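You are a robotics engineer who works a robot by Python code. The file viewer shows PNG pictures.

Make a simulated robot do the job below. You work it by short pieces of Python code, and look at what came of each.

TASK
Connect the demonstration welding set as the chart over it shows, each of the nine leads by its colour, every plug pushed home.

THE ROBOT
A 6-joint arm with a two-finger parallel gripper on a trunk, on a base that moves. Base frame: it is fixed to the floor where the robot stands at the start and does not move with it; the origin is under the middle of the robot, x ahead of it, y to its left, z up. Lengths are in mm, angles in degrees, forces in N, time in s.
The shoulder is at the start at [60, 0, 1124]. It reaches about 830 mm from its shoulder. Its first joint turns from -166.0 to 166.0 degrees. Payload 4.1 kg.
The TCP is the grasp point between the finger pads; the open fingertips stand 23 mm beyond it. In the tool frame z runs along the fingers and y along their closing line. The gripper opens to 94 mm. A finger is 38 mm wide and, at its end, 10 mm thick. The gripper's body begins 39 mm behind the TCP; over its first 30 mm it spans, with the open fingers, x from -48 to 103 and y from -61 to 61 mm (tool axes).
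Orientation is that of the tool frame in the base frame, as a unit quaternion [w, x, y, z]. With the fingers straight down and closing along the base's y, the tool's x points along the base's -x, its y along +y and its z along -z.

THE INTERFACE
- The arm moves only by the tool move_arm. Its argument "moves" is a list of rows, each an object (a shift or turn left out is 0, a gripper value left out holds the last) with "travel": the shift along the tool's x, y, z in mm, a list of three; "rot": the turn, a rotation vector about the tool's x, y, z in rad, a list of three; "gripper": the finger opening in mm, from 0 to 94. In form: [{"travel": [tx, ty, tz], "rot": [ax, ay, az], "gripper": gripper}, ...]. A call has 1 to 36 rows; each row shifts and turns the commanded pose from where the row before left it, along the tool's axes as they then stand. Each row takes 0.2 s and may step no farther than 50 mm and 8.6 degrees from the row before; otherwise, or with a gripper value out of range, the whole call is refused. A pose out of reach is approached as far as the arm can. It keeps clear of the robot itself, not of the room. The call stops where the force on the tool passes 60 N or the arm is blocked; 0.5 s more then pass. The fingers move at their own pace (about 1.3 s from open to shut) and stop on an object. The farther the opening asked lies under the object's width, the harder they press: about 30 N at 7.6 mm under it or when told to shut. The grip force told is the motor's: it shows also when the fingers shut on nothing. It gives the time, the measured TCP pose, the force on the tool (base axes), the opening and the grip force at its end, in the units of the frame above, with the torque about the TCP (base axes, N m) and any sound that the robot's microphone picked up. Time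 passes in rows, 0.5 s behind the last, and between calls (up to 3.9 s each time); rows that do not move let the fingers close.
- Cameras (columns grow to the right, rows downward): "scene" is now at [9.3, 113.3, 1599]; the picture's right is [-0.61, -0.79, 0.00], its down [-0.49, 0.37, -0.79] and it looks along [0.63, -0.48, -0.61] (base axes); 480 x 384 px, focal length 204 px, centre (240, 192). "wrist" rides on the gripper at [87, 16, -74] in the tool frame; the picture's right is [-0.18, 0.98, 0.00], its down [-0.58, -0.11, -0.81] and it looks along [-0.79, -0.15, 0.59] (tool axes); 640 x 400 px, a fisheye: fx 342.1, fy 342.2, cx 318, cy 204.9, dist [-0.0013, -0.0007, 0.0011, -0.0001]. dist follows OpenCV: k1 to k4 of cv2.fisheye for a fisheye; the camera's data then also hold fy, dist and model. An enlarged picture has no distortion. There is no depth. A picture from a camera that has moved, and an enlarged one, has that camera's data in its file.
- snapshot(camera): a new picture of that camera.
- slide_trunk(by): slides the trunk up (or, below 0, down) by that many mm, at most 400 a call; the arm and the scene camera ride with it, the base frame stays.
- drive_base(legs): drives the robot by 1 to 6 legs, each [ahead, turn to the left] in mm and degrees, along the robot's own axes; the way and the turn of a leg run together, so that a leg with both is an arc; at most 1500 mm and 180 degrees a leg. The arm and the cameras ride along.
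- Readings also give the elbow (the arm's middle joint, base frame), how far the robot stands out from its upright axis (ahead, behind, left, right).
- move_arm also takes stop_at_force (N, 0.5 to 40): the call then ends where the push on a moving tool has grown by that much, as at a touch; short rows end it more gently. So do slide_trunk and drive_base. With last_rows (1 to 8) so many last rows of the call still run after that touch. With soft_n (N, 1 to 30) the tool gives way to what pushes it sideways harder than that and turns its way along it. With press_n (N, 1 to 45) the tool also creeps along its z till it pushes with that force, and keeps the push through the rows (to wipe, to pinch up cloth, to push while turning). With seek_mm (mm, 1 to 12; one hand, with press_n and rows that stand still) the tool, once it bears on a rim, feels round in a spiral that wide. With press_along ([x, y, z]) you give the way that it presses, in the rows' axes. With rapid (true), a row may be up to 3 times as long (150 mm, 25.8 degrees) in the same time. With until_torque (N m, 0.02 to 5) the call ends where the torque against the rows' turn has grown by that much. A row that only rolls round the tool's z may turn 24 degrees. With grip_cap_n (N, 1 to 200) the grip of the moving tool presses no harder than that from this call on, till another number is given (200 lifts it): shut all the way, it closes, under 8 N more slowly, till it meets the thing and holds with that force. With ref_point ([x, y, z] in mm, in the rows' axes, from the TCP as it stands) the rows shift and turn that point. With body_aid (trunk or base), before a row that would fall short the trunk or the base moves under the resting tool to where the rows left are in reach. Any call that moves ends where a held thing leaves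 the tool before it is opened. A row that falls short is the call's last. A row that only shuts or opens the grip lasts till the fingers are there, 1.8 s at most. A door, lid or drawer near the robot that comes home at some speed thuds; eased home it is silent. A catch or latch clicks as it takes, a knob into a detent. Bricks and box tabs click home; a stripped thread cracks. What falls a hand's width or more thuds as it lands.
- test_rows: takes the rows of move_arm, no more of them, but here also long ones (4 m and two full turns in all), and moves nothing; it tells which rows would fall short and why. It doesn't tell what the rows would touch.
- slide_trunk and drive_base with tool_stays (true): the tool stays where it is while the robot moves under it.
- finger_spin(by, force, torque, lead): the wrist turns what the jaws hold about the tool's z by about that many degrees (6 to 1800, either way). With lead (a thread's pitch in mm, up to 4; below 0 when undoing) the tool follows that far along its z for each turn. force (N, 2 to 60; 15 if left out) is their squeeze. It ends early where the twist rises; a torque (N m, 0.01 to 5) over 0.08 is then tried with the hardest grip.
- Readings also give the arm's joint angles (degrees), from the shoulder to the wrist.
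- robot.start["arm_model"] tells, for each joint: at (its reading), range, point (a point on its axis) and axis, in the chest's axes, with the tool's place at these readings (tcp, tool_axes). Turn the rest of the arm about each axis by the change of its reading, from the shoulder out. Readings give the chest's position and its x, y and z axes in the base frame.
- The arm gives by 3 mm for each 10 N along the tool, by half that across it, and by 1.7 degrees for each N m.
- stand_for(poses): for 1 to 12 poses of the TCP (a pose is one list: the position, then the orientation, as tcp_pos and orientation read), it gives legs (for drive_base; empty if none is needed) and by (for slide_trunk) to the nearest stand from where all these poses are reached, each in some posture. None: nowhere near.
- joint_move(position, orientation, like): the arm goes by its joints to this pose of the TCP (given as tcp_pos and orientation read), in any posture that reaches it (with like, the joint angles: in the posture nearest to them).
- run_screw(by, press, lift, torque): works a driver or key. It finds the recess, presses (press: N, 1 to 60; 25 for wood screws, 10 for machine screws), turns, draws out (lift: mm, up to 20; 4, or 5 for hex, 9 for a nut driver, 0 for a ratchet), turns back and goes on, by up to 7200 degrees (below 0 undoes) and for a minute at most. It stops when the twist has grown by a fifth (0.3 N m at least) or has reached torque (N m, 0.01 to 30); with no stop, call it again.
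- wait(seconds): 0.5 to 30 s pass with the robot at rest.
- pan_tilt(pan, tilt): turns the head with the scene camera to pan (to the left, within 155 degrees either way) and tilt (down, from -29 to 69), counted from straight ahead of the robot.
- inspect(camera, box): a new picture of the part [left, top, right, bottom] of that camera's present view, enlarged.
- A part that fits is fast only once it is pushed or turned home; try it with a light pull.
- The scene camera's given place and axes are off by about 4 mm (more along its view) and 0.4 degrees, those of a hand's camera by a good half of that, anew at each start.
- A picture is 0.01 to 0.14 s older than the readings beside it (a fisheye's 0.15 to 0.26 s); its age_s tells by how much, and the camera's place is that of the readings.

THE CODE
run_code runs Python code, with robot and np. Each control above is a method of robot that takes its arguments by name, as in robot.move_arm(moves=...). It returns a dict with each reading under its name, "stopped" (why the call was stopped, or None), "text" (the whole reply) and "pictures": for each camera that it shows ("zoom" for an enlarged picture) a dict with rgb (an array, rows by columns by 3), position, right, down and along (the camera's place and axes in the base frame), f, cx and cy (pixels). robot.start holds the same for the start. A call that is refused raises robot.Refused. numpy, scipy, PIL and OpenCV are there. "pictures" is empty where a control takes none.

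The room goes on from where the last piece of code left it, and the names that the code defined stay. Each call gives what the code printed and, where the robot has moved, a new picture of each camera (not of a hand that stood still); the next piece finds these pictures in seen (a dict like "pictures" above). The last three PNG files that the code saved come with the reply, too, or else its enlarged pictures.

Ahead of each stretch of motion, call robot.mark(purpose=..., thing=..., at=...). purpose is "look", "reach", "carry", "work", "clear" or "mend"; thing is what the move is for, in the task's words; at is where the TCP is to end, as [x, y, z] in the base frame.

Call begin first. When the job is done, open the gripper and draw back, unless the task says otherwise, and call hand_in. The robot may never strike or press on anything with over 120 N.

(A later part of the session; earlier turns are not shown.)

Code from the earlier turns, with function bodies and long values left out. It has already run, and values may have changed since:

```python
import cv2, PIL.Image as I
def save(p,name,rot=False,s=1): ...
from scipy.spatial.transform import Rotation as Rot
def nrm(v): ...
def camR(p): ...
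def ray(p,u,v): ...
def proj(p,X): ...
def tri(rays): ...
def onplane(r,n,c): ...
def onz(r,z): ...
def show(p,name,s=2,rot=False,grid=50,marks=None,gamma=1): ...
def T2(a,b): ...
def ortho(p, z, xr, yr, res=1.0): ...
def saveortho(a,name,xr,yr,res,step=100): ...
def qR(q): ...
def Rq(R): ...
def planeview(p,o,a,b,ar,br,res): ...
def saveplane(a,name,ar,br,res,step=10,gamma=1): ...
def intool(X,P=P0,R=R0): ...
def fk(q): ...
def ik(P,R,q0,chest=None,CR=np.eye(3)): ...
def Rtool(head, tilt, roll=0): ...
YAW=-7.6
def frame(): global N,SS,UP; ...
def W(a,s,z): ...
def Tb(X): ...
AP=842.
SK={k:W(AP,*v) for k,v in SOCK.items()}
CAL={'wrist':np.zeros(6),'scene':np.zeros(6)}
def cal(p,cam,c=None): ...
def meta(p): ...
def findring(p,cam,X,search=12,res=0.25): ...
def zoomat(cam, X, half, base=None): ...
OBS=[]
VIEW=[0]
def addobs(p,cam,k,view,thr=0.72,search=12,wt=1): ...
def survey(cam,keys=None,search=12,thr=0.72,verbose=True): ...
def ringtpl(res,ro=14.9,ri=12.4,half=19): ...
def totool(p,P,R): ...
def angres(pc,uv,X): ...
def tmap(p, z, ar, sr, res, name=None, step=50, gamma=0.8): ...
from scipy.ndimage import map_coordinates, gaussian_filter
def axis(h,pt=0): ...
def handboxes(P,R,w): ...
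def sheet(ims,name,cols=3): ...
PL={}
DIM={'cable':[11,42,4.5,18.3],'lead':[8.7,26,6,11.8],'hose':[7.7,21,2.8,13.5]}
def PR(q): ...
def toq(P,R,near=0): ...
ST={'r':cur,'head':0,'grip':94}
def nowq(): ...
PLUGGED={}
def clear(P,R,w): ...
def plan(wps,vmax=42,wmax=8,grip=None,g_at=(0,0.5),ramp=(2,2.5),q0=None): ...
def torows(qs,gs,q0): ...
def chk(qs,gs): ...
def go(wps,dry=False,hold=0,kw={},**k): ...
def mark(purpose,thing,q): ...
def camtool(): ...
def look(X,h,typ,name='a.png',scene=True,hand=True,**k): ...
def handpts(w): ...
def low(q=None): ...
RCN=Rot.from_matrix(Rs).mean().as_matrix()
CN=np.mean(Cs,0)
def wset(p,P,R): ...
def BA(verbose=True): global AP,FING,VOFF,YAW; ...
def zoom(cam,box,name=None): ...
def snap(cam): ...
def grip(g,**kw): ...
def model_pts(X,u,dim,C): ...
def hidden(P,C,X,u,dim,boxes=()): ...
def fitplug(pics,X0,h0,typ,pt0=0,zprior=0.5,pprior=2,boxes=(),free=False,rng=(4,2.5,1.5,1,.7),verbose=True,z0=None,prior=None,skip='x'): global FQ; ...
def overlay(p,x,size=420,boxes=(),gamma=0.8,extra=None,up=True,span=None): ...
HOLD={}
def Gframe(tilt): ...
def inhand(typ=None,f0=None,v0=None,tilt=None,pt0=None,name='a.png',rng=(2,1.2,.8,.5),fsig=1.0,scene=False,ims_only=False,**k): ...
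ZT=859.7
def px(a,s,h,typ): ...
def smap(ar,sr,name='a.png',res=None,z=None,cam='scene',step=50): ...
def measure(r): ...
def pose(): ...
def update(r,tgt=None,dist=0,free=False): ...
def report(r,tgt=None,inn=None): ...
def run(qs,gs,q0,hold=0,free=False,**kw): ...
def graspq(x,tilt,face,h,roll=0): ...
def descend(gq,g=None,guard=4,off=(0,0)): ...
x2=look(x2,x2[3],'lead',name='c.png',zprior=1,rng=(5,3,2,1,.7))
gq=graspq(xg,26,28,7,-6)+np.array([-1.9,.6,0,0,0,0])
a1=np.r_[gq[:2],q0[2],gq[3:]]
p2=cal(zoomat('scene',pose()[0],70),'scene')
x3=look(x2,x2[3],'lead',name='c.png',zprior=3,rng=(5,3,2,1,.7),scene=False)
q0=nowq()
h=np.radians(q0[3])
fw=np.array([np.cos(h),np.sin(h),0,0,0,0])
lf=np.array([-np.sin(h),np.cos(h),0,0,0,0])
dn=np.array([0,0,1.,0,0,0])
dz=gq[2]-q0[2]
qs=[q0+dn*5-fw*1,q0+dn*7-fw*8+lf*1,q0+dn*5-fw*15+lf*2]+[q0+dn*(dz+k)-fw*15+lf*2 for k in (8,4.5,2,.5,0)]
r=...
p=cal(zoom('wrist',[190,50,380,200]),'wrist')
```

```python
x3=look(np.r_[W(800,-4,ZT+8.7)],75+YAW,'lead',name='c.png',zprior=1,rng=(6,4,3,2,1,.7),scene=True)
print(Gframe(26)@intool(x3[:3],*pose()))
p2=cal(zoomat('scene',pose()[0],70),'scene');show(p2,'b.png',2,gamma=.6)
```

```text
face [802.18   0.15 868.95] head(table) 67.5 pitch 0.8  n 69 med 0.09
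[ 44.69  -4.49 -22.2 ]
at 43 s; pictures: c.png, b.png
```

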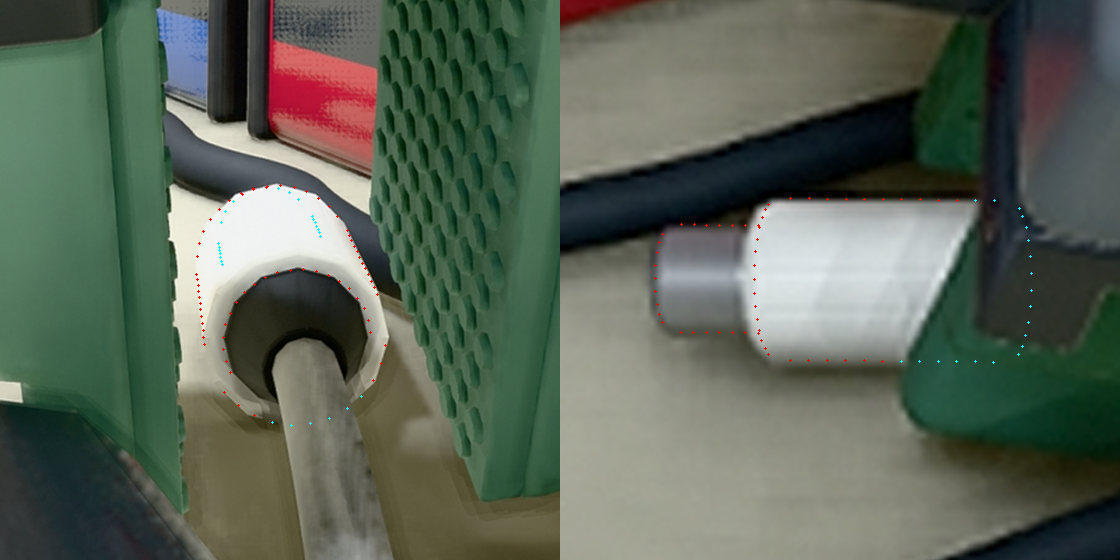

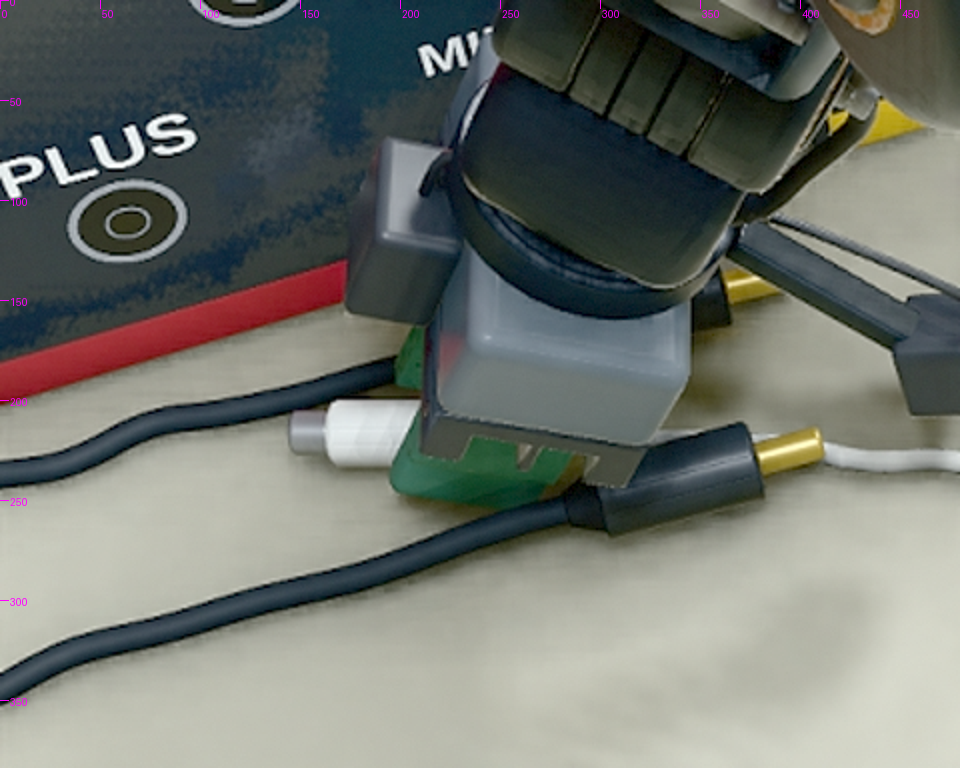

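```python
q0=nowq();mark('reach','other white lead plug',q0+fw*17)
e=q0+fw*17.5-lf*2.2+dn*.5+[0,0,0,-2,0,0]
r=run([q0+dn*1-lf*1.2+fw*1.5,q0+(e-q0)*.4+dn*.8-lf*.8,q0+(e-q0)*.75+dn*.3,e],[24]*4,q0,stop_at_force=10)
if not r['stopped']:
    r=grip(0);HOLD.clear();inhand('lead',27.5,-22,26,0,fsig=5,scene=True)
```

```text
t 44.3 q [786.7 -26.5 890.3  70.6  26.   -5.5] meas-tgt [0. 0. 0.] ang [ 0.1 -0.2  0.2] F [0.3 0.6 1.1] w 23.7 gf 0.1 STOP stopped in row 4: the force on the tool changed by as much as was asked; the commanded pose now lies on the row's line, as far along as the tool got
    stopped in row 4: the force on the tool changed by as much as was asked; the commanded pose now lies on the row's line, as far along as the tool got
at 44 s; pictures: scene, wrist
```

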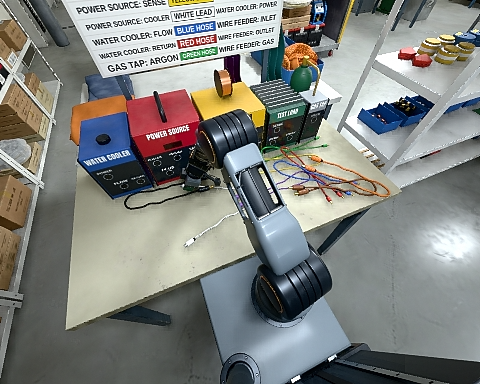

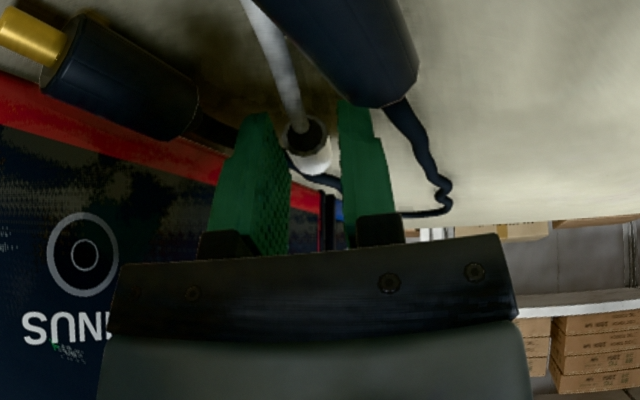

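```python
r=grip(0);HOLD.clear();inhand('lead',32,-22,26,0,fsig=5,scene=True)
```

```text
t 45.1 q [786.7 -26.5 890.3  70.6  26.   -5.5]  F [-2.8  3.   2.5] w 16.6 gf 29.9 
    mean force: [-0.3, 1.79, 2.1]
in hand: face f 30.48 y -0.17 v -20.76 yaw -0.7 pitch 0.6 n 35 med 0.15
at 45 s; pictures: scene, wrist, a.png
```

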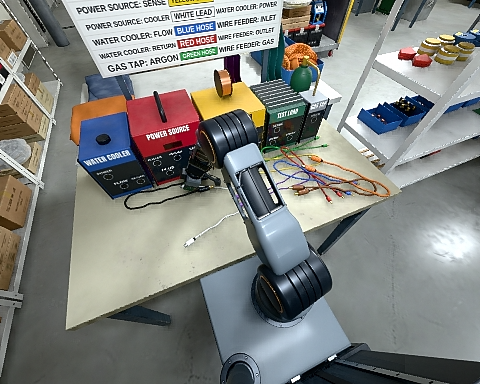

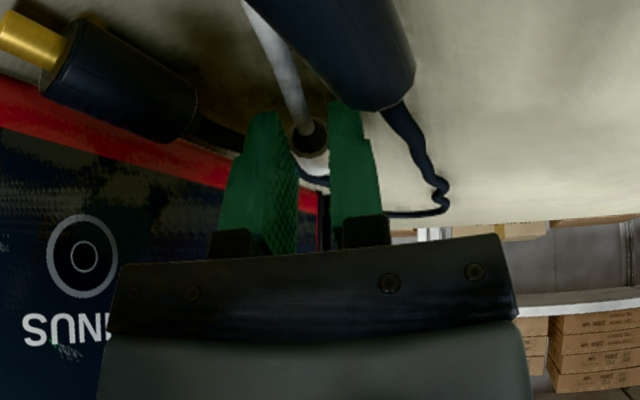

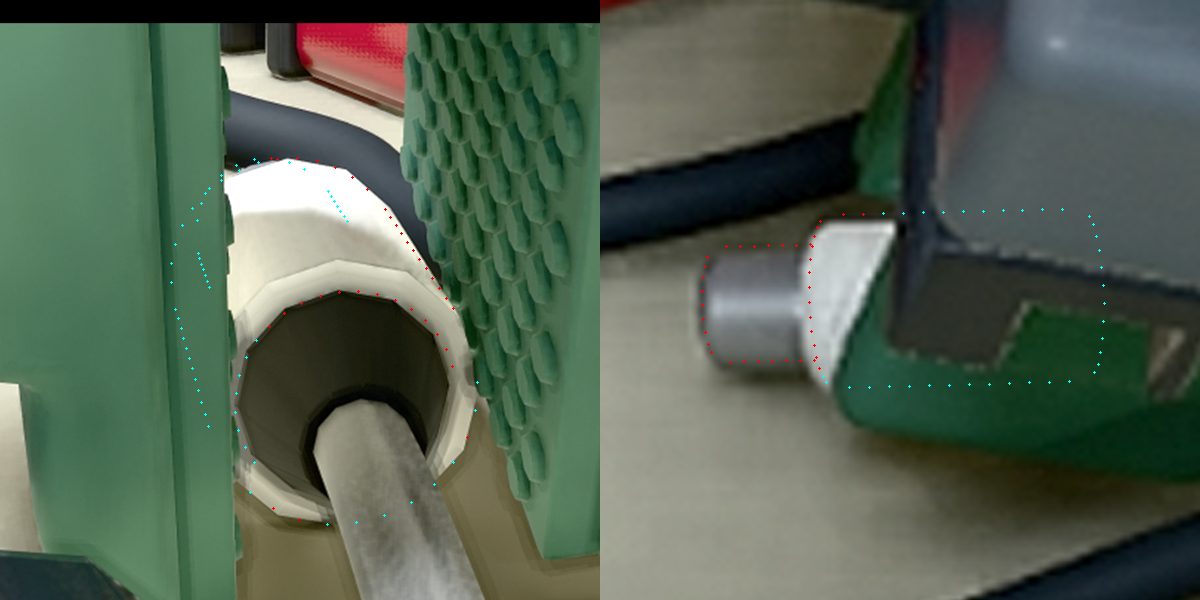

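```python
q0=nowq();pk=np.array([640,75,ZT+29+1.5,90,26,0])
mark('carry','other white lead plug, laid aside until the lower sockets are filled',pk)
r=go([q0+[2,3,18,0,0,0],q0+[-8,22,85,8,0,3]],vmax=25)
_=smap((600,860),(-300,150),'a.png')
```

```text
rows 6 min panel gap 13.4 table gap 8.2 ik err 0.0 
 j min [ -10.   40.    0.   93.   37.   28. -105.] max [ -9.  49.   0.  95.  48.  41. -97.] end [-10.  40.   0.  93.  37.  41. -97.]
t 46.9 q [779.   -5.1 975.3  78.8  25.9  -2.6] meas-tgt [ 0.5 -1.1  0. ] ang [ 0.2 -0.1 -0.1] F [0.5 0.6 0.7] w 16.5 gf 30.1
at 47 s; pictures: scene, wrist, a.png
```

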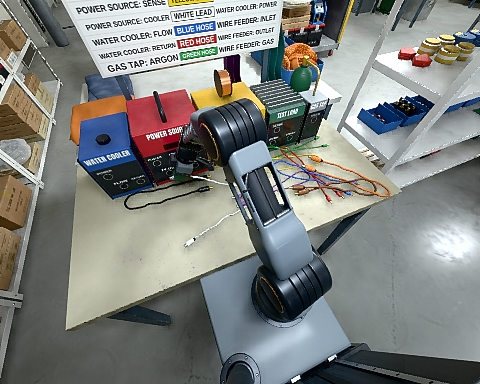

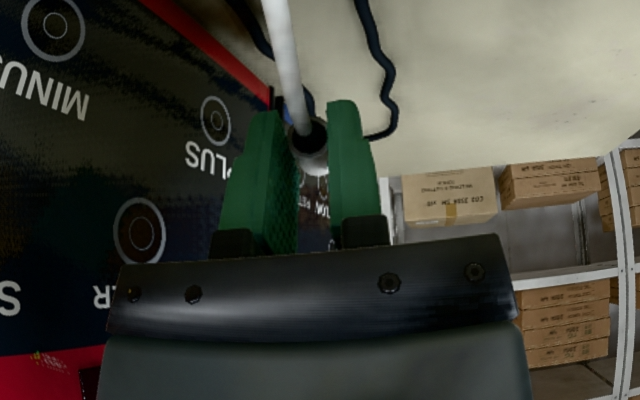

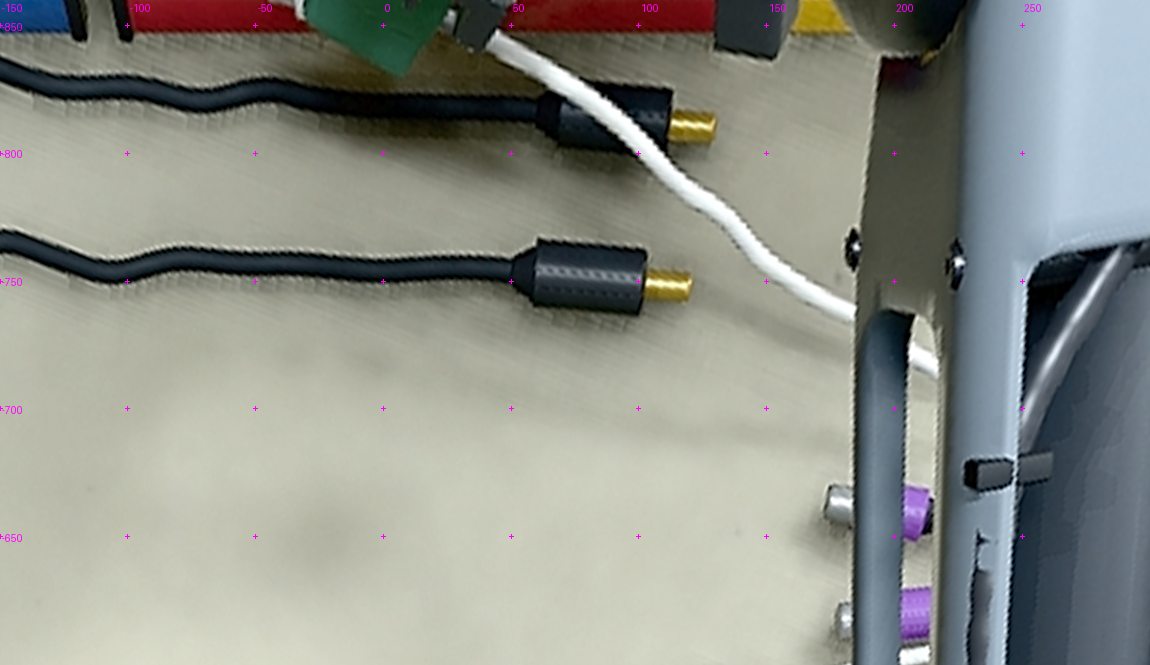

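```python
pk=np.array([618,25,ZT+29.3+1.2,110,26,0])
mark('carry','other white lead plug, laid aside until the lower sockets are filled',pk)
r=go([[650,22,935,104,26,0],pk],vmax=30)
q=nowq();mark('clear','white lead plug',q+[0,0,60,0,0,0])
r=run([q]*2,[36,36],q)
_=smap((420,860),(-800,-330),'b.png');_=smap((480,860),(-330,260),'a.png')
```

```text
rows 9 min panel gap 27.5 table gap 1.5 ik err 0.0 
 j min [ -17.   35.    0.   94.   37.   36. -136.] max [-10.  40.   0. 116.  49.  42. -99.] end [ -17.   40.    0.  116.   49.   36. -136.]
t 49.0 q [617.6  24.9 890.1 110.   26.2  -0.2] meas-tgt [-0.9 -0.2 -0.2] ang [-0.   0.2 -0.2] F [ 0.4 -0.8  1.8] w 16.5 gf 29.5 
t 50.0 q [617.6  24.7 889.8 110.   26.2  -0.2] meas-tgt [-0.1 -0.8 -1. ] ang [-0.  0. -0.] F [0.2 0.9 0.7] w 36.5 gf 0.0 
    mean force: [0.66, -0.21, 1.39]
at 50 s; pictures: scene, wrist, b.png, a.png
```

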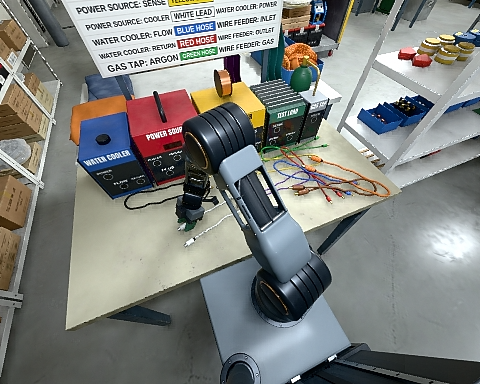

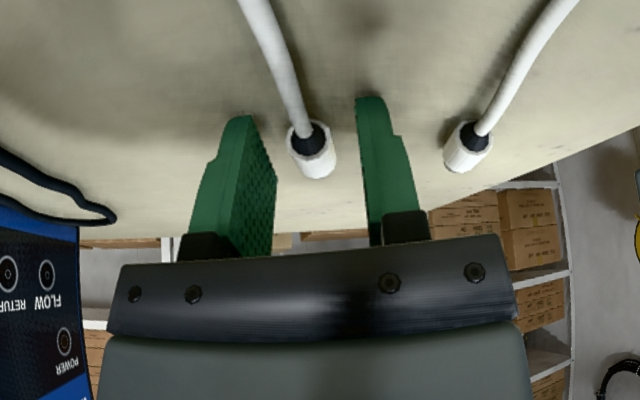

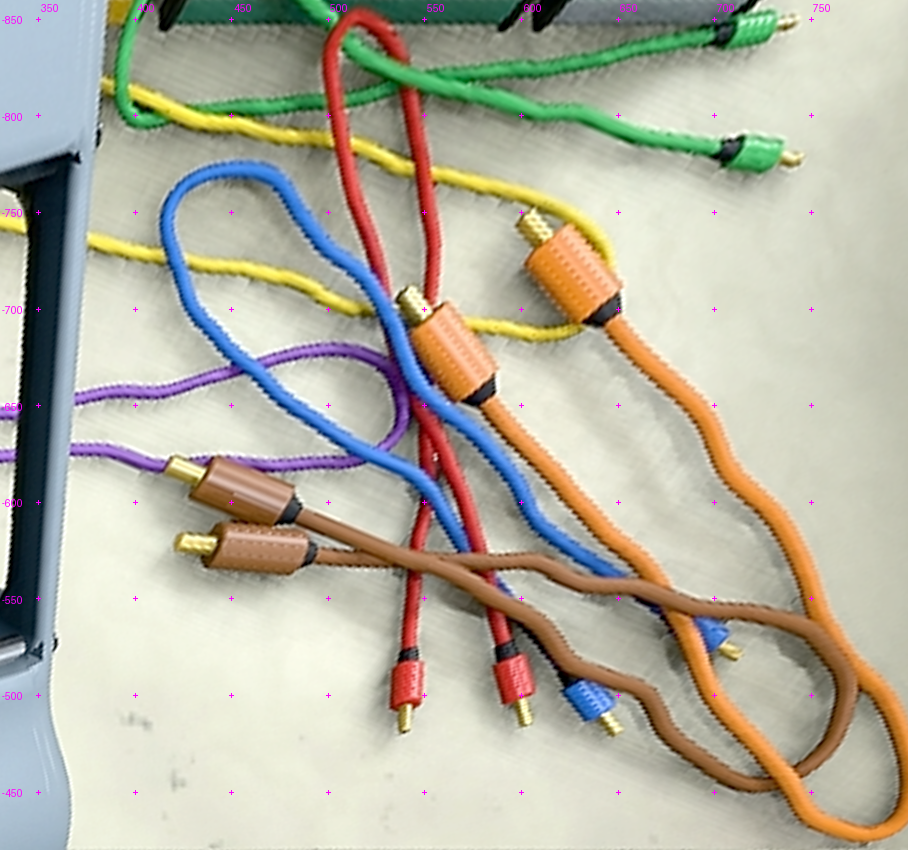

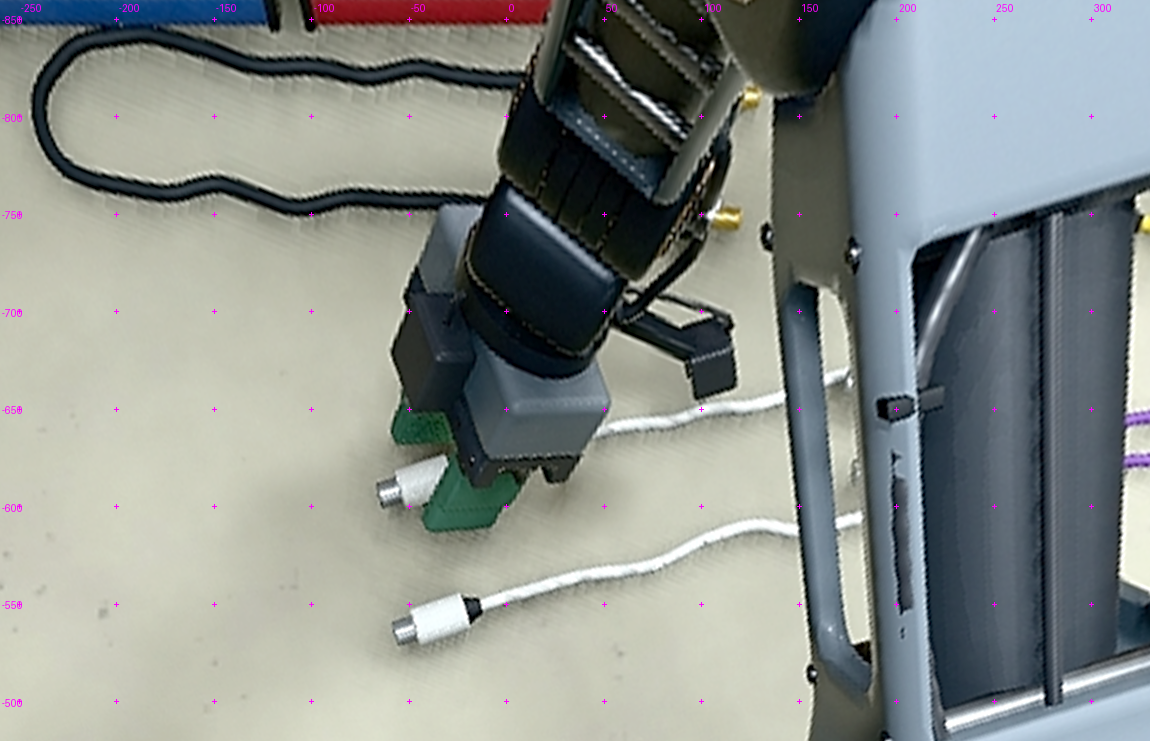

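```python
w=cal(wset(snap('wrist'),np.zeros(3),np.eye(3)),'wrist')
for nm,uv in dict(railL=(119,267),railR=(503,236),railL2=(107,333),railR2=(519,316),hL=(98,398),hR=(530,395),rf=(318,254)).items():
    print(nm,onplane(ray(w,*uv),[1,0,0],25.5))
def handpts(w):
    h=w/2;p=[]
    for sx in(-1,1):
        for sy in(-1,1):
            p+=[(19*sx,sy*h,23),(19*sx,sy*(h+10),23),(19*sx,sy*(h+12),0),(19*sx,sy*(h+15),-35),(26*sx,49*sy,-39),(27*sx,50*sy,-88),(-48,15*sy,-49),(-48,15*sy,-82),(42*sx,0,-130),(0,42*sy,-130),(45*sx,0,-200),(0,50*sy,-200)]
    p+=[(103,0,-68),(103,36,-68),(80,0,-52),(80,36,-52)]
    return np.array(p,float)
x=px(811,-112,-94,'cable');PL['black1']=x
gq=graspq(x,18,33,7,6)+[-10,0,0,0,0,0];print(gq,clear(*PR(gq),46))
hq=gq+[-4,0,35,0,0,0];q=nowq()
_=go([q+[0,-5,55,-8,-2,0],[690,-30,985,0,18,0],hq+[-22,0,18,14,0,0],hq],grip=46,g_at=(.3,),dry=True,wmax=8.4)
```

```text
railL [ 25.5  -47.95 -40.07]
railR [ 25.5   48.26 -40.29]
railL2 [ 25.5  -46.33 -58.92]
railR2 [ 25.5   47.08 -58.59]
hL [ 25.5  -45.51 -75.82]
hR [ 25.5   46.41 -74.49]
rf [ 25.5    7.17 -39.58]
[801.14 -78.93 891.11 -94.    18.     6.  ] (np.float64(2.3554660427008685), np.float64(0.36890744458946756))
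rows 27 min panel gap 6.4 table gap 13.5 ik err 0.0 
 j min [ -20.   21.    0.   82.  -28.   17. -134.] max [-16.  51.   0. 125.  48.  51. 127.] end [-16.  51.   0.  82. -25.  51. 127.]
at 50 s; pictures: none, as the robot has not moved
```

```python
def gq_black1(x): 
    g=graspq(x,18,33,6.6,7)+[-10.5,0,0,0,0,0];g[3]=-91.5;return g
gq=gq_black1(x);hq=gq+[-4,0,35,0,0,0];print(clear(*PR(gq),46))
mark('reach','black cable plug',gq)
r=go([q+[0,-5,55,-8,-2,0],[690,-30,985,0,18,0],hq+[-22,0,18,14,0,0],hq],grip=46,g_at=(.3,),wmax=8.4)
survey('wrist')
x=look(x,x[3],'cable',rng=(5,3,2,1,.7))
_=smap((480,860),(-450,100),'b.png')
```

```text
(np.float64(5.370607875327778), np.float64(0.20750706679734776))
rows 27 min panel gap 9.4 table gap 13.3 ik err 0.0 
 j min [ -20.   21.    0.   84.  -29.   17. -134.] max [-16.  50.   0. 125.  48.  48. 126.] end [-16.  50.   0.  84. -26.  48. 126.]
t 55.8 q [796.4 -78.5 926.3 -91.4  18.1   6.9] meas-tgt [ 0.5  0.9 -0.4] ang [ 0.1  0.1 -0.1] F [0.  0.4 0.3] w 46.4 gf 0.0 
wrist {}
face [ 809.64 -110.68  869.89] head(table) -95.7 pitch 0.2  n 55 med 0.14
at 56 s; pictures: scene, wrist, a.png, b.png
```

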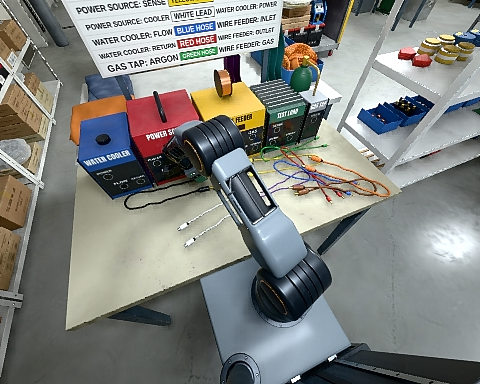

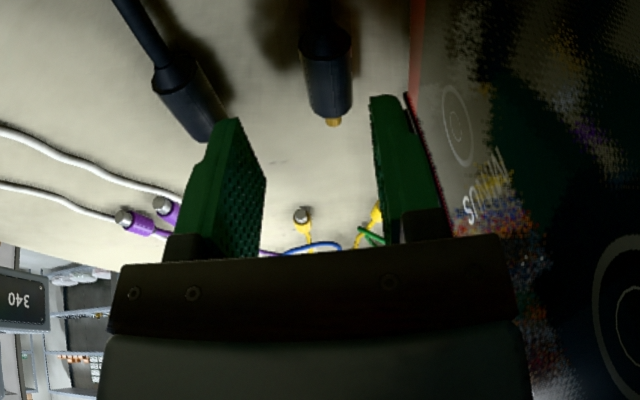

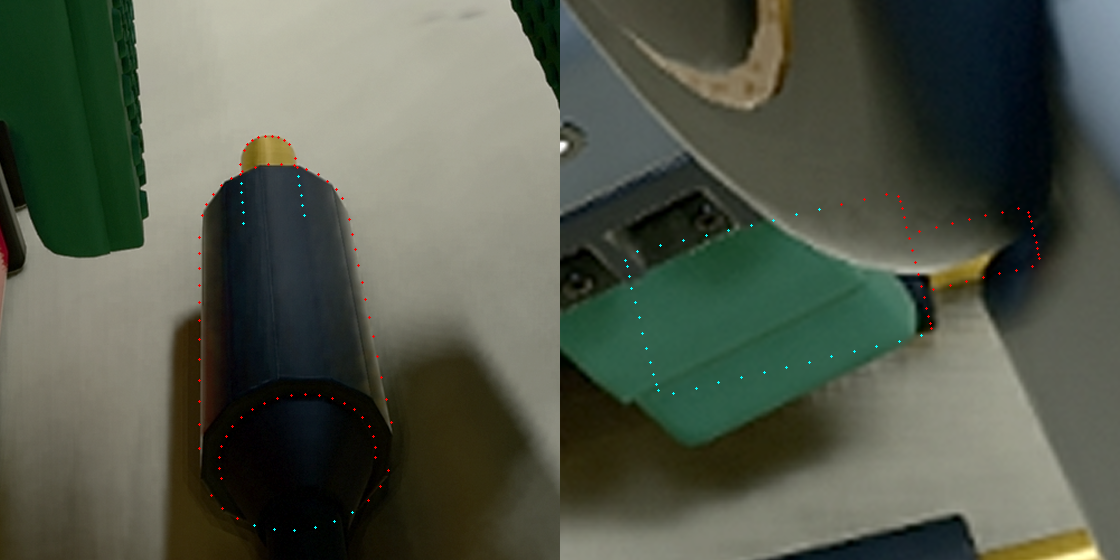

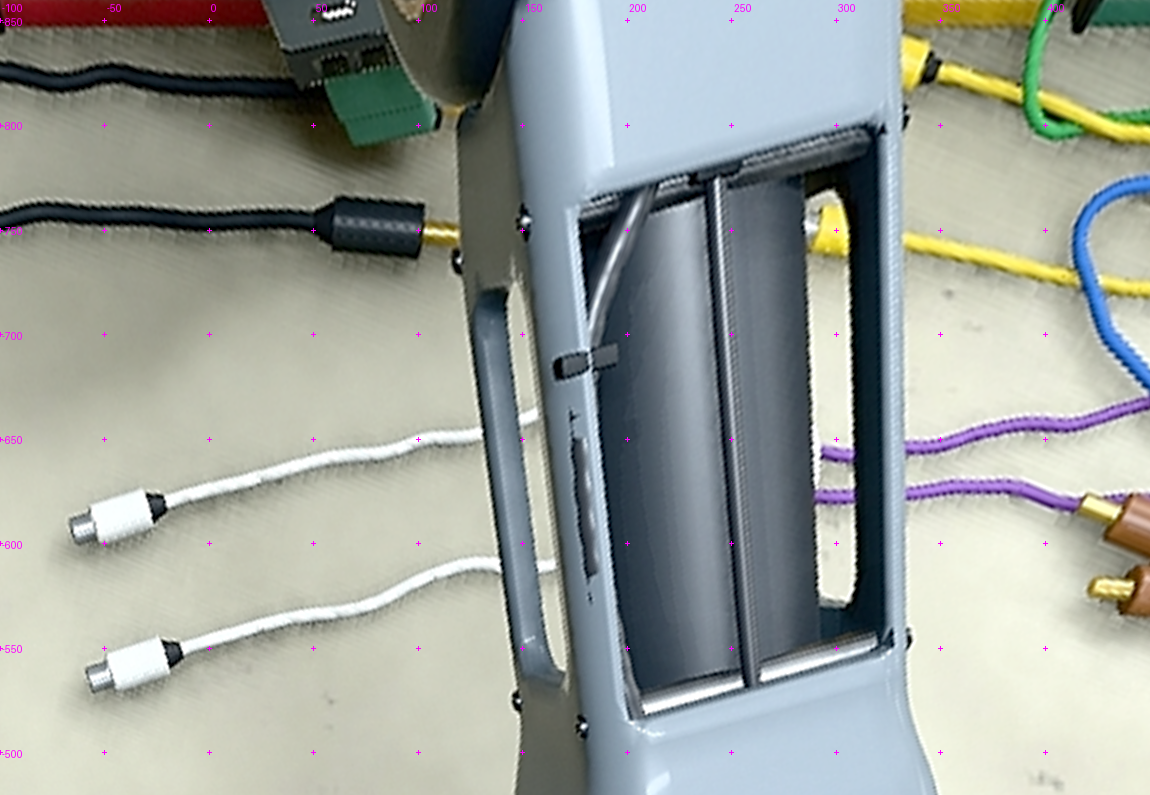

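```python
gq=gq_black1(x)+[.8,0,.2,0,0,0];print(gq,clear(*PR(gq),47))
r=descend(gq,46,guard=5)
if not r['stopped'] or nowq()[2]<gq[2]+2.5:
    r=grip(0);HOLD.clear();inhand('cable',33,-21,18,0,fsig=5)
```

```text
[800.64 -77.58 891.07 -91.5   18.     7.  ] (np.float64(4.959966740173286), np.float64(-0.24737616514721594))
t 58.0 q [800.3 -77.1 891.3 -91.4  18.    7. ] meas-tgt [-0.9  1.3  0.7] ang [ 0.1  0.  -0. ] F [-1.1  0.3  0.1] w 46.4 gf 0.0 
t 59.1 q [800.3 -77.1 891.3 -91.4  18.    7. ]  F [ 0.7 -0.5 -0.8] w 20.6 gf 29.9 
    mean force: [0.0, 0.07, 0.15]
in hand: face f 30.04 y 0.47 v -20.20 yaw -0.3 pitch -3.1 n 48 med 0.16
at 59 s; pictures: scene, wrist, a.png
```

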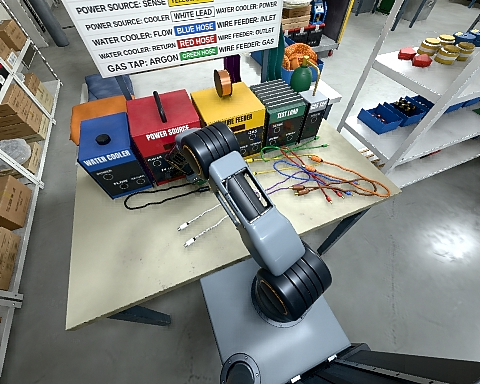

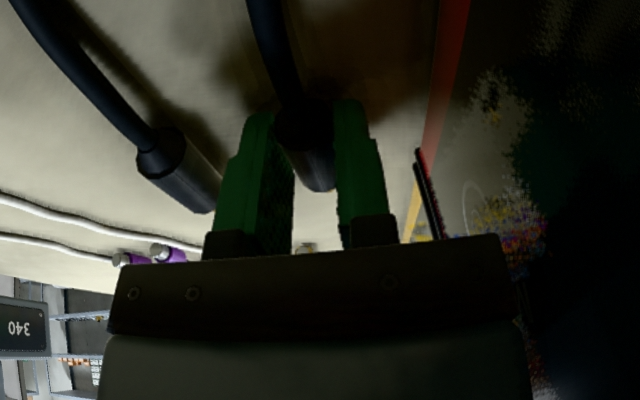

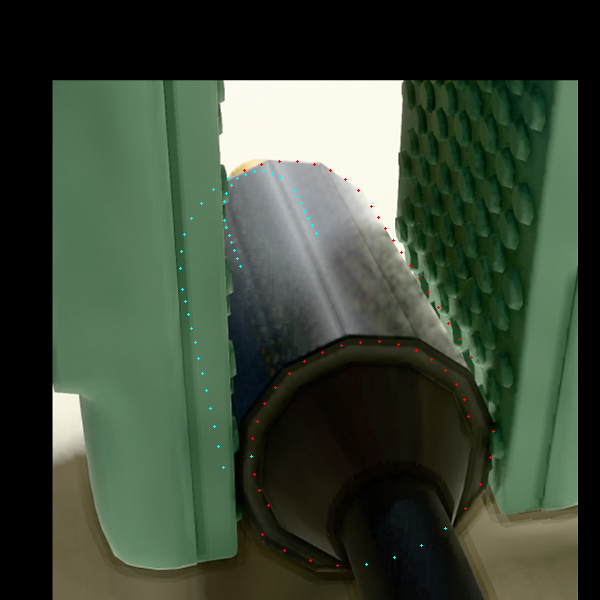

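```python
def insq(X,gap,roll=0,H=None,dy=0,dz=0):
    H=H or HOLD;RG_=Gframe(H['tilt'])
    Rp=RG_.T@Rot.from_euler('ZY',[H.get('yaw',0)*0,-H.get('pt',0)],degrees=True).as_matrix();Xp=RG_.T@np.array([H['f'],H.get('y',0),H['v']])
    Rw=Rot.from_euler('ZX',[YAW,roll],degrees=True).as_matrix();Rt=Rw@Rp.T
    return toq(X-N*gap+SS*dy+UP*dz-Rt@Xp,Rt,0)
HOLD.update(f=32.5,v=-21,pt=0,y=0)
q=nowq();so=insq(SK['p_minus'],18.3+15);print(so)
mark('carry','black cable plug to POWER SOURCE MINUS',insq(SK['p_minus'],0))
r=go([q+[-6,0,22,3,0,-1],[775,-76,935,-50,18,3],so],vmax=30)
```

```text
[785.86 -76.71 938.49   0.    18.    -0.  ]
rows 14 min panel gap 7.6 table gap 11.5 ik err 0.0 
 j min [-16.  40.   0.  82. -28.  23.  18.] max [-11.  53.   0. 100.  -9.  47. 126.] end [-11.  40.   0. 100.  -9.  23.  18.]
t 62.3 q [785.8 -77.  938.4  -0.1  18.    0.1] meas-tgt [-0.2 -0.8 -0.3] ang [-0.1  0.   0.1] F [-0.1 -0.7  0.3] w 20.6 gf 29.9
at 62 s; pictures: scene, wrist
```

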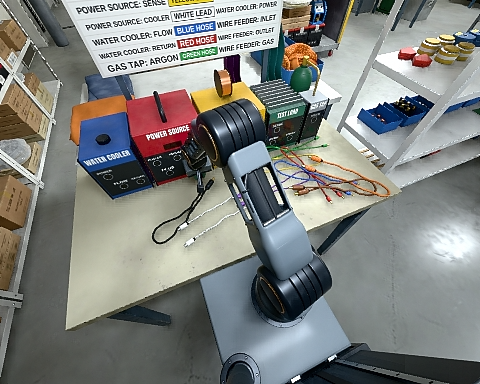

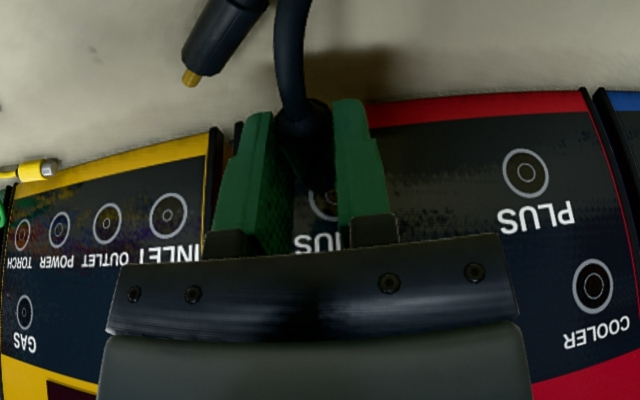

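```python
def snap(cam):
    p=robot.snapshot(camera=cam)['pictures'][cam]
    return wset(p,*pose()) if cam=='wrist' else p
def survey(cam,keys=None,search=6,thr=0.8,verbose=True):
    VIEW[0]+=1;b=snap(cam);out={};bc=cal(b,cam)
    for k in keys or SK:
        if k in PLUGGED: continue
        if cam=='wrist' and abs(nrm(SK[k]-bc['position'])@N)<0.25: continue
        p=zoomat(cam,SK[k],20+search,b)
        if p is None: continue
        c,Y,a=addobs(p,cam,k,VIEW[0],thr,search)
        if c>thr: out[k]=(round(c,2),np.round(Tb(Y)-Tb(SK[k]),1)[1:].tolist())
    if verbose: print(cam,out)
    return out
survey('wrist');vw=VIEW[0];survey('scene');s=BA();print(VOFF.get(vw))
for k in SK: print(k,Tb(SK[k]),end=';')
def edgescore(p,X,u,dim,bx,Gx,Gy,pxmm):
    P,Tn,tag=model_pts(X,u,dim,p['position'])
    return P,Tn,tag
def inhand(typ=None,f0=None,v0=None,tilt=None,pt0=None,name='a.png',fsig=1.0,scene=False,ims_only=False,span=(3,3,6)):
    H=HOLD;typ=typ or H['typ'];tilt=H['tilt'] if tilt is None else tilt
    f0=H['f'] if f0 is None else f0;v0=H['v'] if v0 is None else v0;pt0=H.get('pt',0) if pt0 is None else pt0
    RG_=Gframe(tilt);P,R=pose();Xw=P+R@RG_.T@np.array([f0-DIM[typ][1]*.5,0,v0]);dim=np.array(DIM[typ]);Rb,L,rp,lp=dim
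    pz=zoomat('wrist',Xw,Rb*1.4+L*.25+5,snap('wrist'));p=cal(wset(pz,np.zeros(3),RG_),'wrist');C=p['position']
    bx=handboxes(np.zeros(3),RG_,ST['r']['width']+.6)
    lab=cv2.cvtColor((255*(p['rgb']/255.)**.6).astype(np.uint8),cv2.COLOR_RGB2LAB).astype(np.float32);lab[...,0]*=.7
    pxmm=p['f']/np.linalg.norm(np.array([f0-L/2,0,v0])-C)
    # model points in the plug's own frame, fixed from the first guess
    X0=np.array([f0,0,v0]);u0=axis(0,pt0);Pm,Tm,tag=model_pts(X0,u0,dim,C)
    e=(C-X0)-((C-X0)@u0)*u0;e=nrm(e);t=np.cross(u0,e);ph=np.radians(np.linspace(-80,80,15))
    Pm=np.r_[Pm,[X0-L*u0+(Rb-.25)*(np.cos(a)*e+np.sin(a)*t) for a in ph]];Tm=np.r_[Tm,[-np.sin(a)*e+np.cos(a)*t for a in ph]];tag=np.r_[tag,['o']*15]
    ok=~hidden(Pm,C,X0,u0,dim+[-.4,0,0,0],bx)&(tag!='x')
    Pm,Tm,tag=Pm[ok],Tm[ok],tag[ok];R0_=Rot.from_euler('Y',-pt0,degrees=True).as_matrix();Pl=(Pm-X0)@R0_
    uv=proj(p,Pm);tn=proj(p,Pm+Tm*.1)-uv;tn/=np.linalg.norm(tn,axis=1)[:,None];nn=np.c_[-tn[:,1],tn[:,0]]
    wt=np.array([{'f':2.,'t':2.,'c':1.,'o':.7,'r':.5,'b':1.,'p':.5}[k] for k in tag])
    def mk(sig):
        g=gaussian_filter(lab,(sig*pxmm,sig*pxmm,0));return np.gradient(g,axis=1)*pxmm,np.gradient(g,axis=0)*pxmm
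    def score(y,GG):
        Q=proj(p,np.array([y[0],y[3],y[1]])+Pl@Rot.from_euler('Y',-y[2],degrees=True).as_matrix().T)-.5
        g=np.stack([map_coordinates(GG[0][...,c],[Q[:,1],Q[:,0]],order=1)*nn[:,0]+map_coordinates(GG[1][...,c],[Q[:,1],Q[:,0]],order=1)*nn[:,1] for c in range(3)],1)
        return (wt*np.tanh(np.linalg.norm(g,axis=1)/GG[2])).sum()/wt.sum()-.02*((y[0]-f0)/fsig)**2-.02*(y[3]/.3)**2-.01*((y[2]-pt0)/4)**2
    from scipy.optimize import minimize
    G1=mk(.3)+(22,);G2=mk(.15)+(45,)
    cand=[(score([f,v,pt,0],G1),f,v,pt) for f in f0+np.linspace(-1,1,5)*min(span[0],fsig*1.5) for v in v0+np.arange(-span[1],span[1]+.1,.5) for pt in pt0+np.arange(-span[2],span[2]+.1,1.5)]
    cand.sort(reverse=True);best=None
    for c in cand[:5]:
        y=np.r_[c[1:],0]
        for GG in (G1,G2): s=minimize(lambda y:-score(y,GG),y,method='Nelder-Mead',options=dict(xatol=.02,fatol=1e-4,initial_simplex=y+np.r_[np.zeros((1,4)),np.diag([.5,.2,.6,.1])]));y=s.x
        if best is None or s.fun<best.fun: best=s
    y=best.x;x=np.r_[y[0],y[3],y[1],0,y[2],dim]
    H.update(typ=typ,tilt=tilt,f=x[0],v=x[2],pt=x[4],y=x[1],yaw=0,x=x)
    print('in hand: face f %.2f y %.2f v %.2f pitch %.1f score %.2f'%(x[0],x[1],x[2],x[4],-best.fun))
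    ims=[overlay(p,x,600,bx,span=Rb*3+L*.6,gamma=.6)]
    if scene:
        q=cal(zoomat('scene',Xw,45),'scene');M=RG_@R.T;q['position']=M@(q['position']-P)
        for kk in('right','down','along'): q[kk]=M@q[kk]
        ims.append(overlay(q,x,600,bx))
    if ims_only: return ims
    sheet(ims,name)
inhand(scene=True,fsig=3)
```

```text
wrist {'p_plus': (0.85, [2.6, -0.5]), 'f_inlet': (0.95, [2.3, 0.9]), 'f_outlet': (0.96, [2.8, 1.2]), 'f_power': (0.96, [3.9, 1.6]), 'f_torch': (0.94, [5.6, 2.0]), 'f_gas': (0.95, [5.3, 1.1])}
scene {'c_power': (0.94, [0.0, -0.1]), 'c_flow': (0.93, [0.1, -0.2]), 'c_return': (0.93, [0.0, -0.2]), 'p_cooler': (0.9, [0.1, -0.1]), 'p_feeder': (0.92, [0.0, -0.2]), 'p_plus': (0.94, [0.0, -0.2]), 't_sense': (0.93, [-0.1, -0.1]), 't_work': (0.94, [-0.2, -0.1]), 't_torch': (0.92, [-0.2, -0.1]), 'g_argon': (0.94, [-0.2, -0.1])}
wrist [ 1.9  -1.6  -3.16  0.04  0.02 -0.01] +- [0.25 0.4  0.53 0.07 0.07 0.06]
yaw -7.51 AP 851.6 z [917.26 987.4 ] +- [0.08 0.52 0.57 0.56] fing [18.42  0.5  22.79] rms 0.26 n 69
[-0.43 -0.24  0.26 -0.   -0.25  0.26]
c_power [851.64 242.87 987.4 ];c_flow [851.64 217.75 917.26];c_return [851.64 152.72 917.26];p_cooler [851.64  62.65 987.4 ];p_feeder [851.64 -17.44 987.41];p_sense [851.64 -97.39 987.42];p_plus [851.64  32.72 917.24];p_minus [851.64 -77.49 917.25];f_inlet [ 851.7  -184.72  917.24];f_outlet [ 851.7  -240.69  917.23];f_power [ 851.7  -300.67  917.27];f_torch [ 851.7  -364.68  917.28];f_control [ 851.7  -202.63  987.41];f_gas [ 851.7  -347.69  987.4 ];t_sense [ 851.56 -467.8   987.38];t_work [ 851.56 -457.88  917.29];t_torch [ 851.56 -548.    917.25];g_argon [ 851.52 -663.16  987.38];in hand: face f 32.81 y -0.03 v -21.20 pitch -0.9 score 0.72
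at 62 s; pictures: a.png
```

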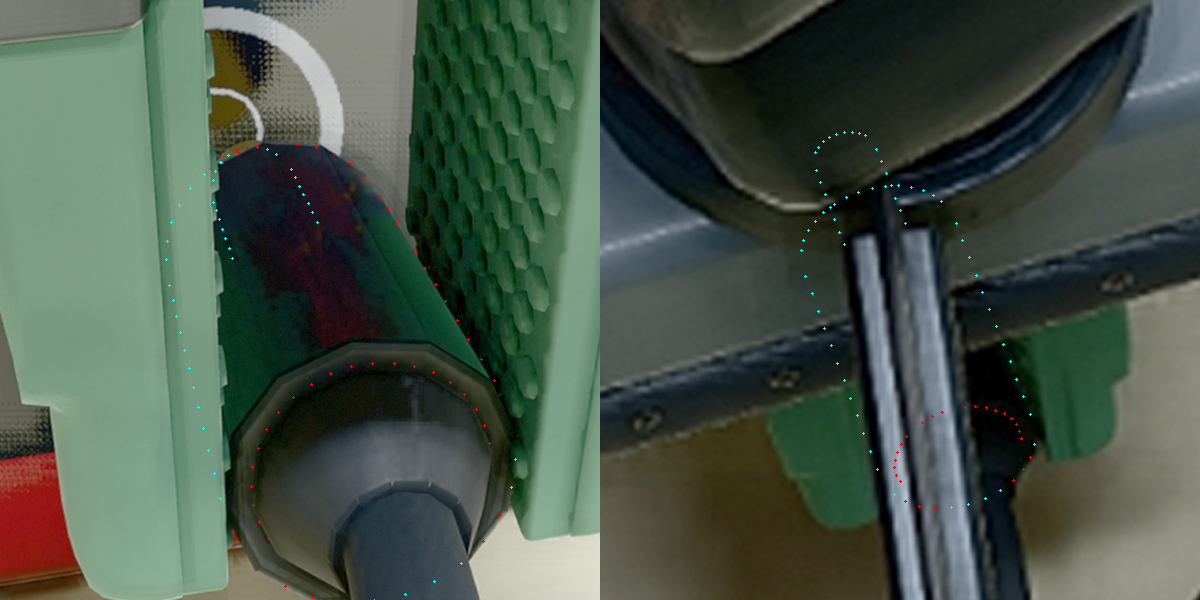

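```python
VS=np.array([.6,.6,.6,.2,.2,.2])
RIN={'cable':5.35,'lead':6.85,'hose':3.6}
def applyview(v):
    if v not in VOFF: return
    P,R=pose();d=VOFF[v];c=CAL['wrist'];Rc0=R@RCN
    Rt=Rc0@Rot.from_rotvec(np.radians(c[3:]+d[3:])).as_matrix();Ct=P+R@CN+Rc0@(c[:3]+d[:3])
    R2=Rt@Rot.from_rotvec(np.radians(c[3:])).as_matrix().T@RCN.T
    ST['est']=(Ct-R2@CN-R2@RCN@c[:3],R2)
def plugworld(H=None):
    H=H or HOLD;P,R=pose();M=R@Gframe(H['tilt']).T
    return P+M@np.array([H['f'],H['y'],H['v']]),M@axis(0,H['pt'])
def partring(k,res=0.1,search=3.5):
    X=SK[k];p0=zoomat('wrist',X,19,snap('wrist'));p=cal(p0,'wrist');h=17+search
    a=planeview(p,X,-SS,-UP,(-h,h+1e-6),(-h,h+1e-6),res);n=a.shape[0]
    gq_=np.linspace(-h,h,60);A,B=np.meshgrid(gq_,gq_);Pp=X-A.ravel()[:,None]*SS-B.ravel()[:,None]*UP
    Xp,u=plugworld();dim=np.array(DIM[HOLD['typ']])+[1.3,0,1.5,1.2];P,R=pose()
    bx=[(b[0],b[1],b[2]-.8,b[3]+.8) for b in handboxes(P,R,ST['r']['width'])]
    d=p['position']-Pp;L_=np.linalg.norm(d,axis=1);d/=L_[:,None];ts=np.arange(.5,130,1.)
    Q=Pp[:,None]+d[:,None]*ts[None,:,None];f=(Q-Xp)@u;rr=np.linalg.norm(Q-Xp-f[...,None]*u,axis=2)
    hd=((f<1)&(f>-dim[1])&(rr<dim[0]))|((f>0)&(f<dim[3])&(rr<dim[2]))
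    for (Pt,Rt,lo,hi) in bx: q=(Q-Pt)@Rt;hd|=np.all((q>lo)&(q<hi),axis=2)
    m=cv2.resize((~hd.any(1)).reshape(60,60).astype(np.float32),(n,n))>.9
    m&=a.sum(2)>0
    g=a.min(2).astype(np.float32);g=gaussian_filter(g,1.5);gg=np.linspace(-h,h,n);A,B=np.meshgrid(gg,gg)
    A,B,gv=A[m][::3],B[m][::3],g[m][::3];ri=RIN[HOLD['typ']]
    def sc(y):
        r=np.hypot(A-y[0],B-y[1])/y[2];t=np.clip((14.95-r)/.5+.5,0,1)*np.clip((r-12.45)/.5+.5,0,1)+.8*np.exp(-.5*((r-ri)/.33)**2);w_=(r<17.5)
        return np.corrcoef(t[w_],gv[w_])[0,1]
    best=max((sc([i,j,1]),i,j) for i in np.arange(-search,search+.1,.7) for j in np.arange(-search,search+.1,.7))
    from scipy.optimize import minimize
    y0=np.array([best[1],best[2],1.]);s=minimize(lambda y:-sc(y)+.01*((y[2]-1)/.01)**2,y0,method='Nelder-Mead',options=dict(initial_simplex=y0+np.r_[np.zeros((1,3)),np.diag([.4,.4,.01])],xatol=.01))
    Y=X-SS*s.x[0]-UP*s.x[1]
    im=(255*(a/255.)**.6).astype(np.uint8);im[~m]=im[~m]//2+20
    for rad in (14.95,12.45,ri):
        for ph in np.arange(0,6.28,.8/rad*1.5): cv2.circle(im,(int((s.x[0]+h+rad*s.x[2]*np.cos(ph))/res),int((s.x[1]+h+rad*s.x[2]*np.sin(ph))/res)),1,(255,0,0),-1)
    return Y,-s.fun,s.x,cv2.resize(im,(600,600))
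def aim(k,fsig=1.0,span=(3,2,4.5),ba=True):
    if ba:
        survey('wrist');v=VIEW[0]
        if any(o['view']==v for o in OBS): BA(False);applyview(v)
    ims=inhand(ims_only=True,fsig=fsig,span=span)
    Y,c,y,im=partring(k);sheet(ims+[im],'a.png')
    Xp,u=plugworld();tip=Xp+u*DIM[HOLD['typ']][3]
    print('ring fit %.2f'%c,'shift (right,down,scale)',y.round(3),'| tip - hole (a,s,z)',Tb(tip-Y),'axis',np.degrees(Tb(u)[1:]).round(1),'AP %.1f'%AP)
    return Y
BA(False);applyview(vw);print(VOFF[vw],nowq())
Y=aim('p_minus',ba=False)
```

```text
[-0.24 -0.2   0.28  0.02 -0.29  0.28] [785.74 -78.51 938.03  -0.51  18.04   0.3 ]
in hand: face f 32.79 y -0.02 v -21.20 pitch -0.9 score 0.72
ring fit 0.90 shift (right,down,scale) [ 0.1  -0.06  1.  ] | tip - hole (a,s,z) [-14.72  -1.8   -0.75] axis [-0.5 -0.8] AP 851.6
at 62 s; pictures: a.png
```

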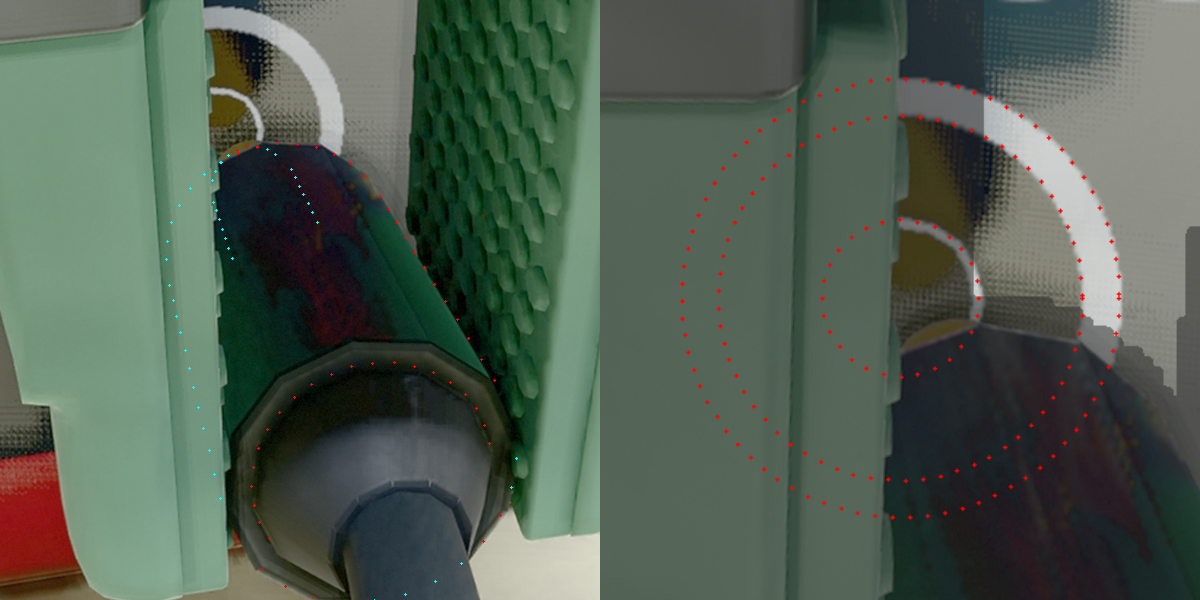

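```python
def gapnow(Y):
    Xp,u=plugworld();return Tb(Y-Xp)
def insert(Y,guard=10,over=2.0,roll=0,step=3):
    q0=nowq();l=DIM[HOLD['typ']][3];g0=gapnow(Y)[0]
    gaps=[l+1.5+(g0-l-1.5)*.65,l+1.5+(g0-l-1.5)*.25,l+1.5,l-.5,l-2.5]+list(np.arange(l-2.5-step,-over+.5,-step))+[-over]
    qs=[insq(Y,g,roll) for g in gaps];qs[0][1:]=(qs[0][1:]*2+q0[1:])/3
    r=run(qs,[ST['grip']]*len(qs),q0,stop_at_force=guard)
    print('gap',gapnow(Y),'torque',r['torque']);return r
mark('work','black cable plug into POWER SOURCE MINUS',insq(Y,0))
r=insert(Y,10)
inhand(span=(3,1.5,3),fsig=2)
```

```text
t 65.1 q [813.1 -77.1 938.6   0.4  18.5  -0.6] meas-tgt [0. 0. 0.] ang [ 0.4 -0.3 -0.6] F [-1.3 -1.3 -0.9] w 20.6 gf 30.0 STOP stopped in row 11: the force on the tool changed by as much as was asked; the commanded pose now lies on the row's line, as far along as the tool got
    stopped in row 11: the force on the tool changed by as much as was asked; the commanded pose now lies on the row's line, as far along as the tool got
gap [ 5.46  0.   -0.36] torque [0.0, 0.01, -0.13]
in hand: face f 32.65 y 0.05 v -20.66 pitch -0.2 score 0.69
at 65 s; pictures: scene, wrist, a.png
```

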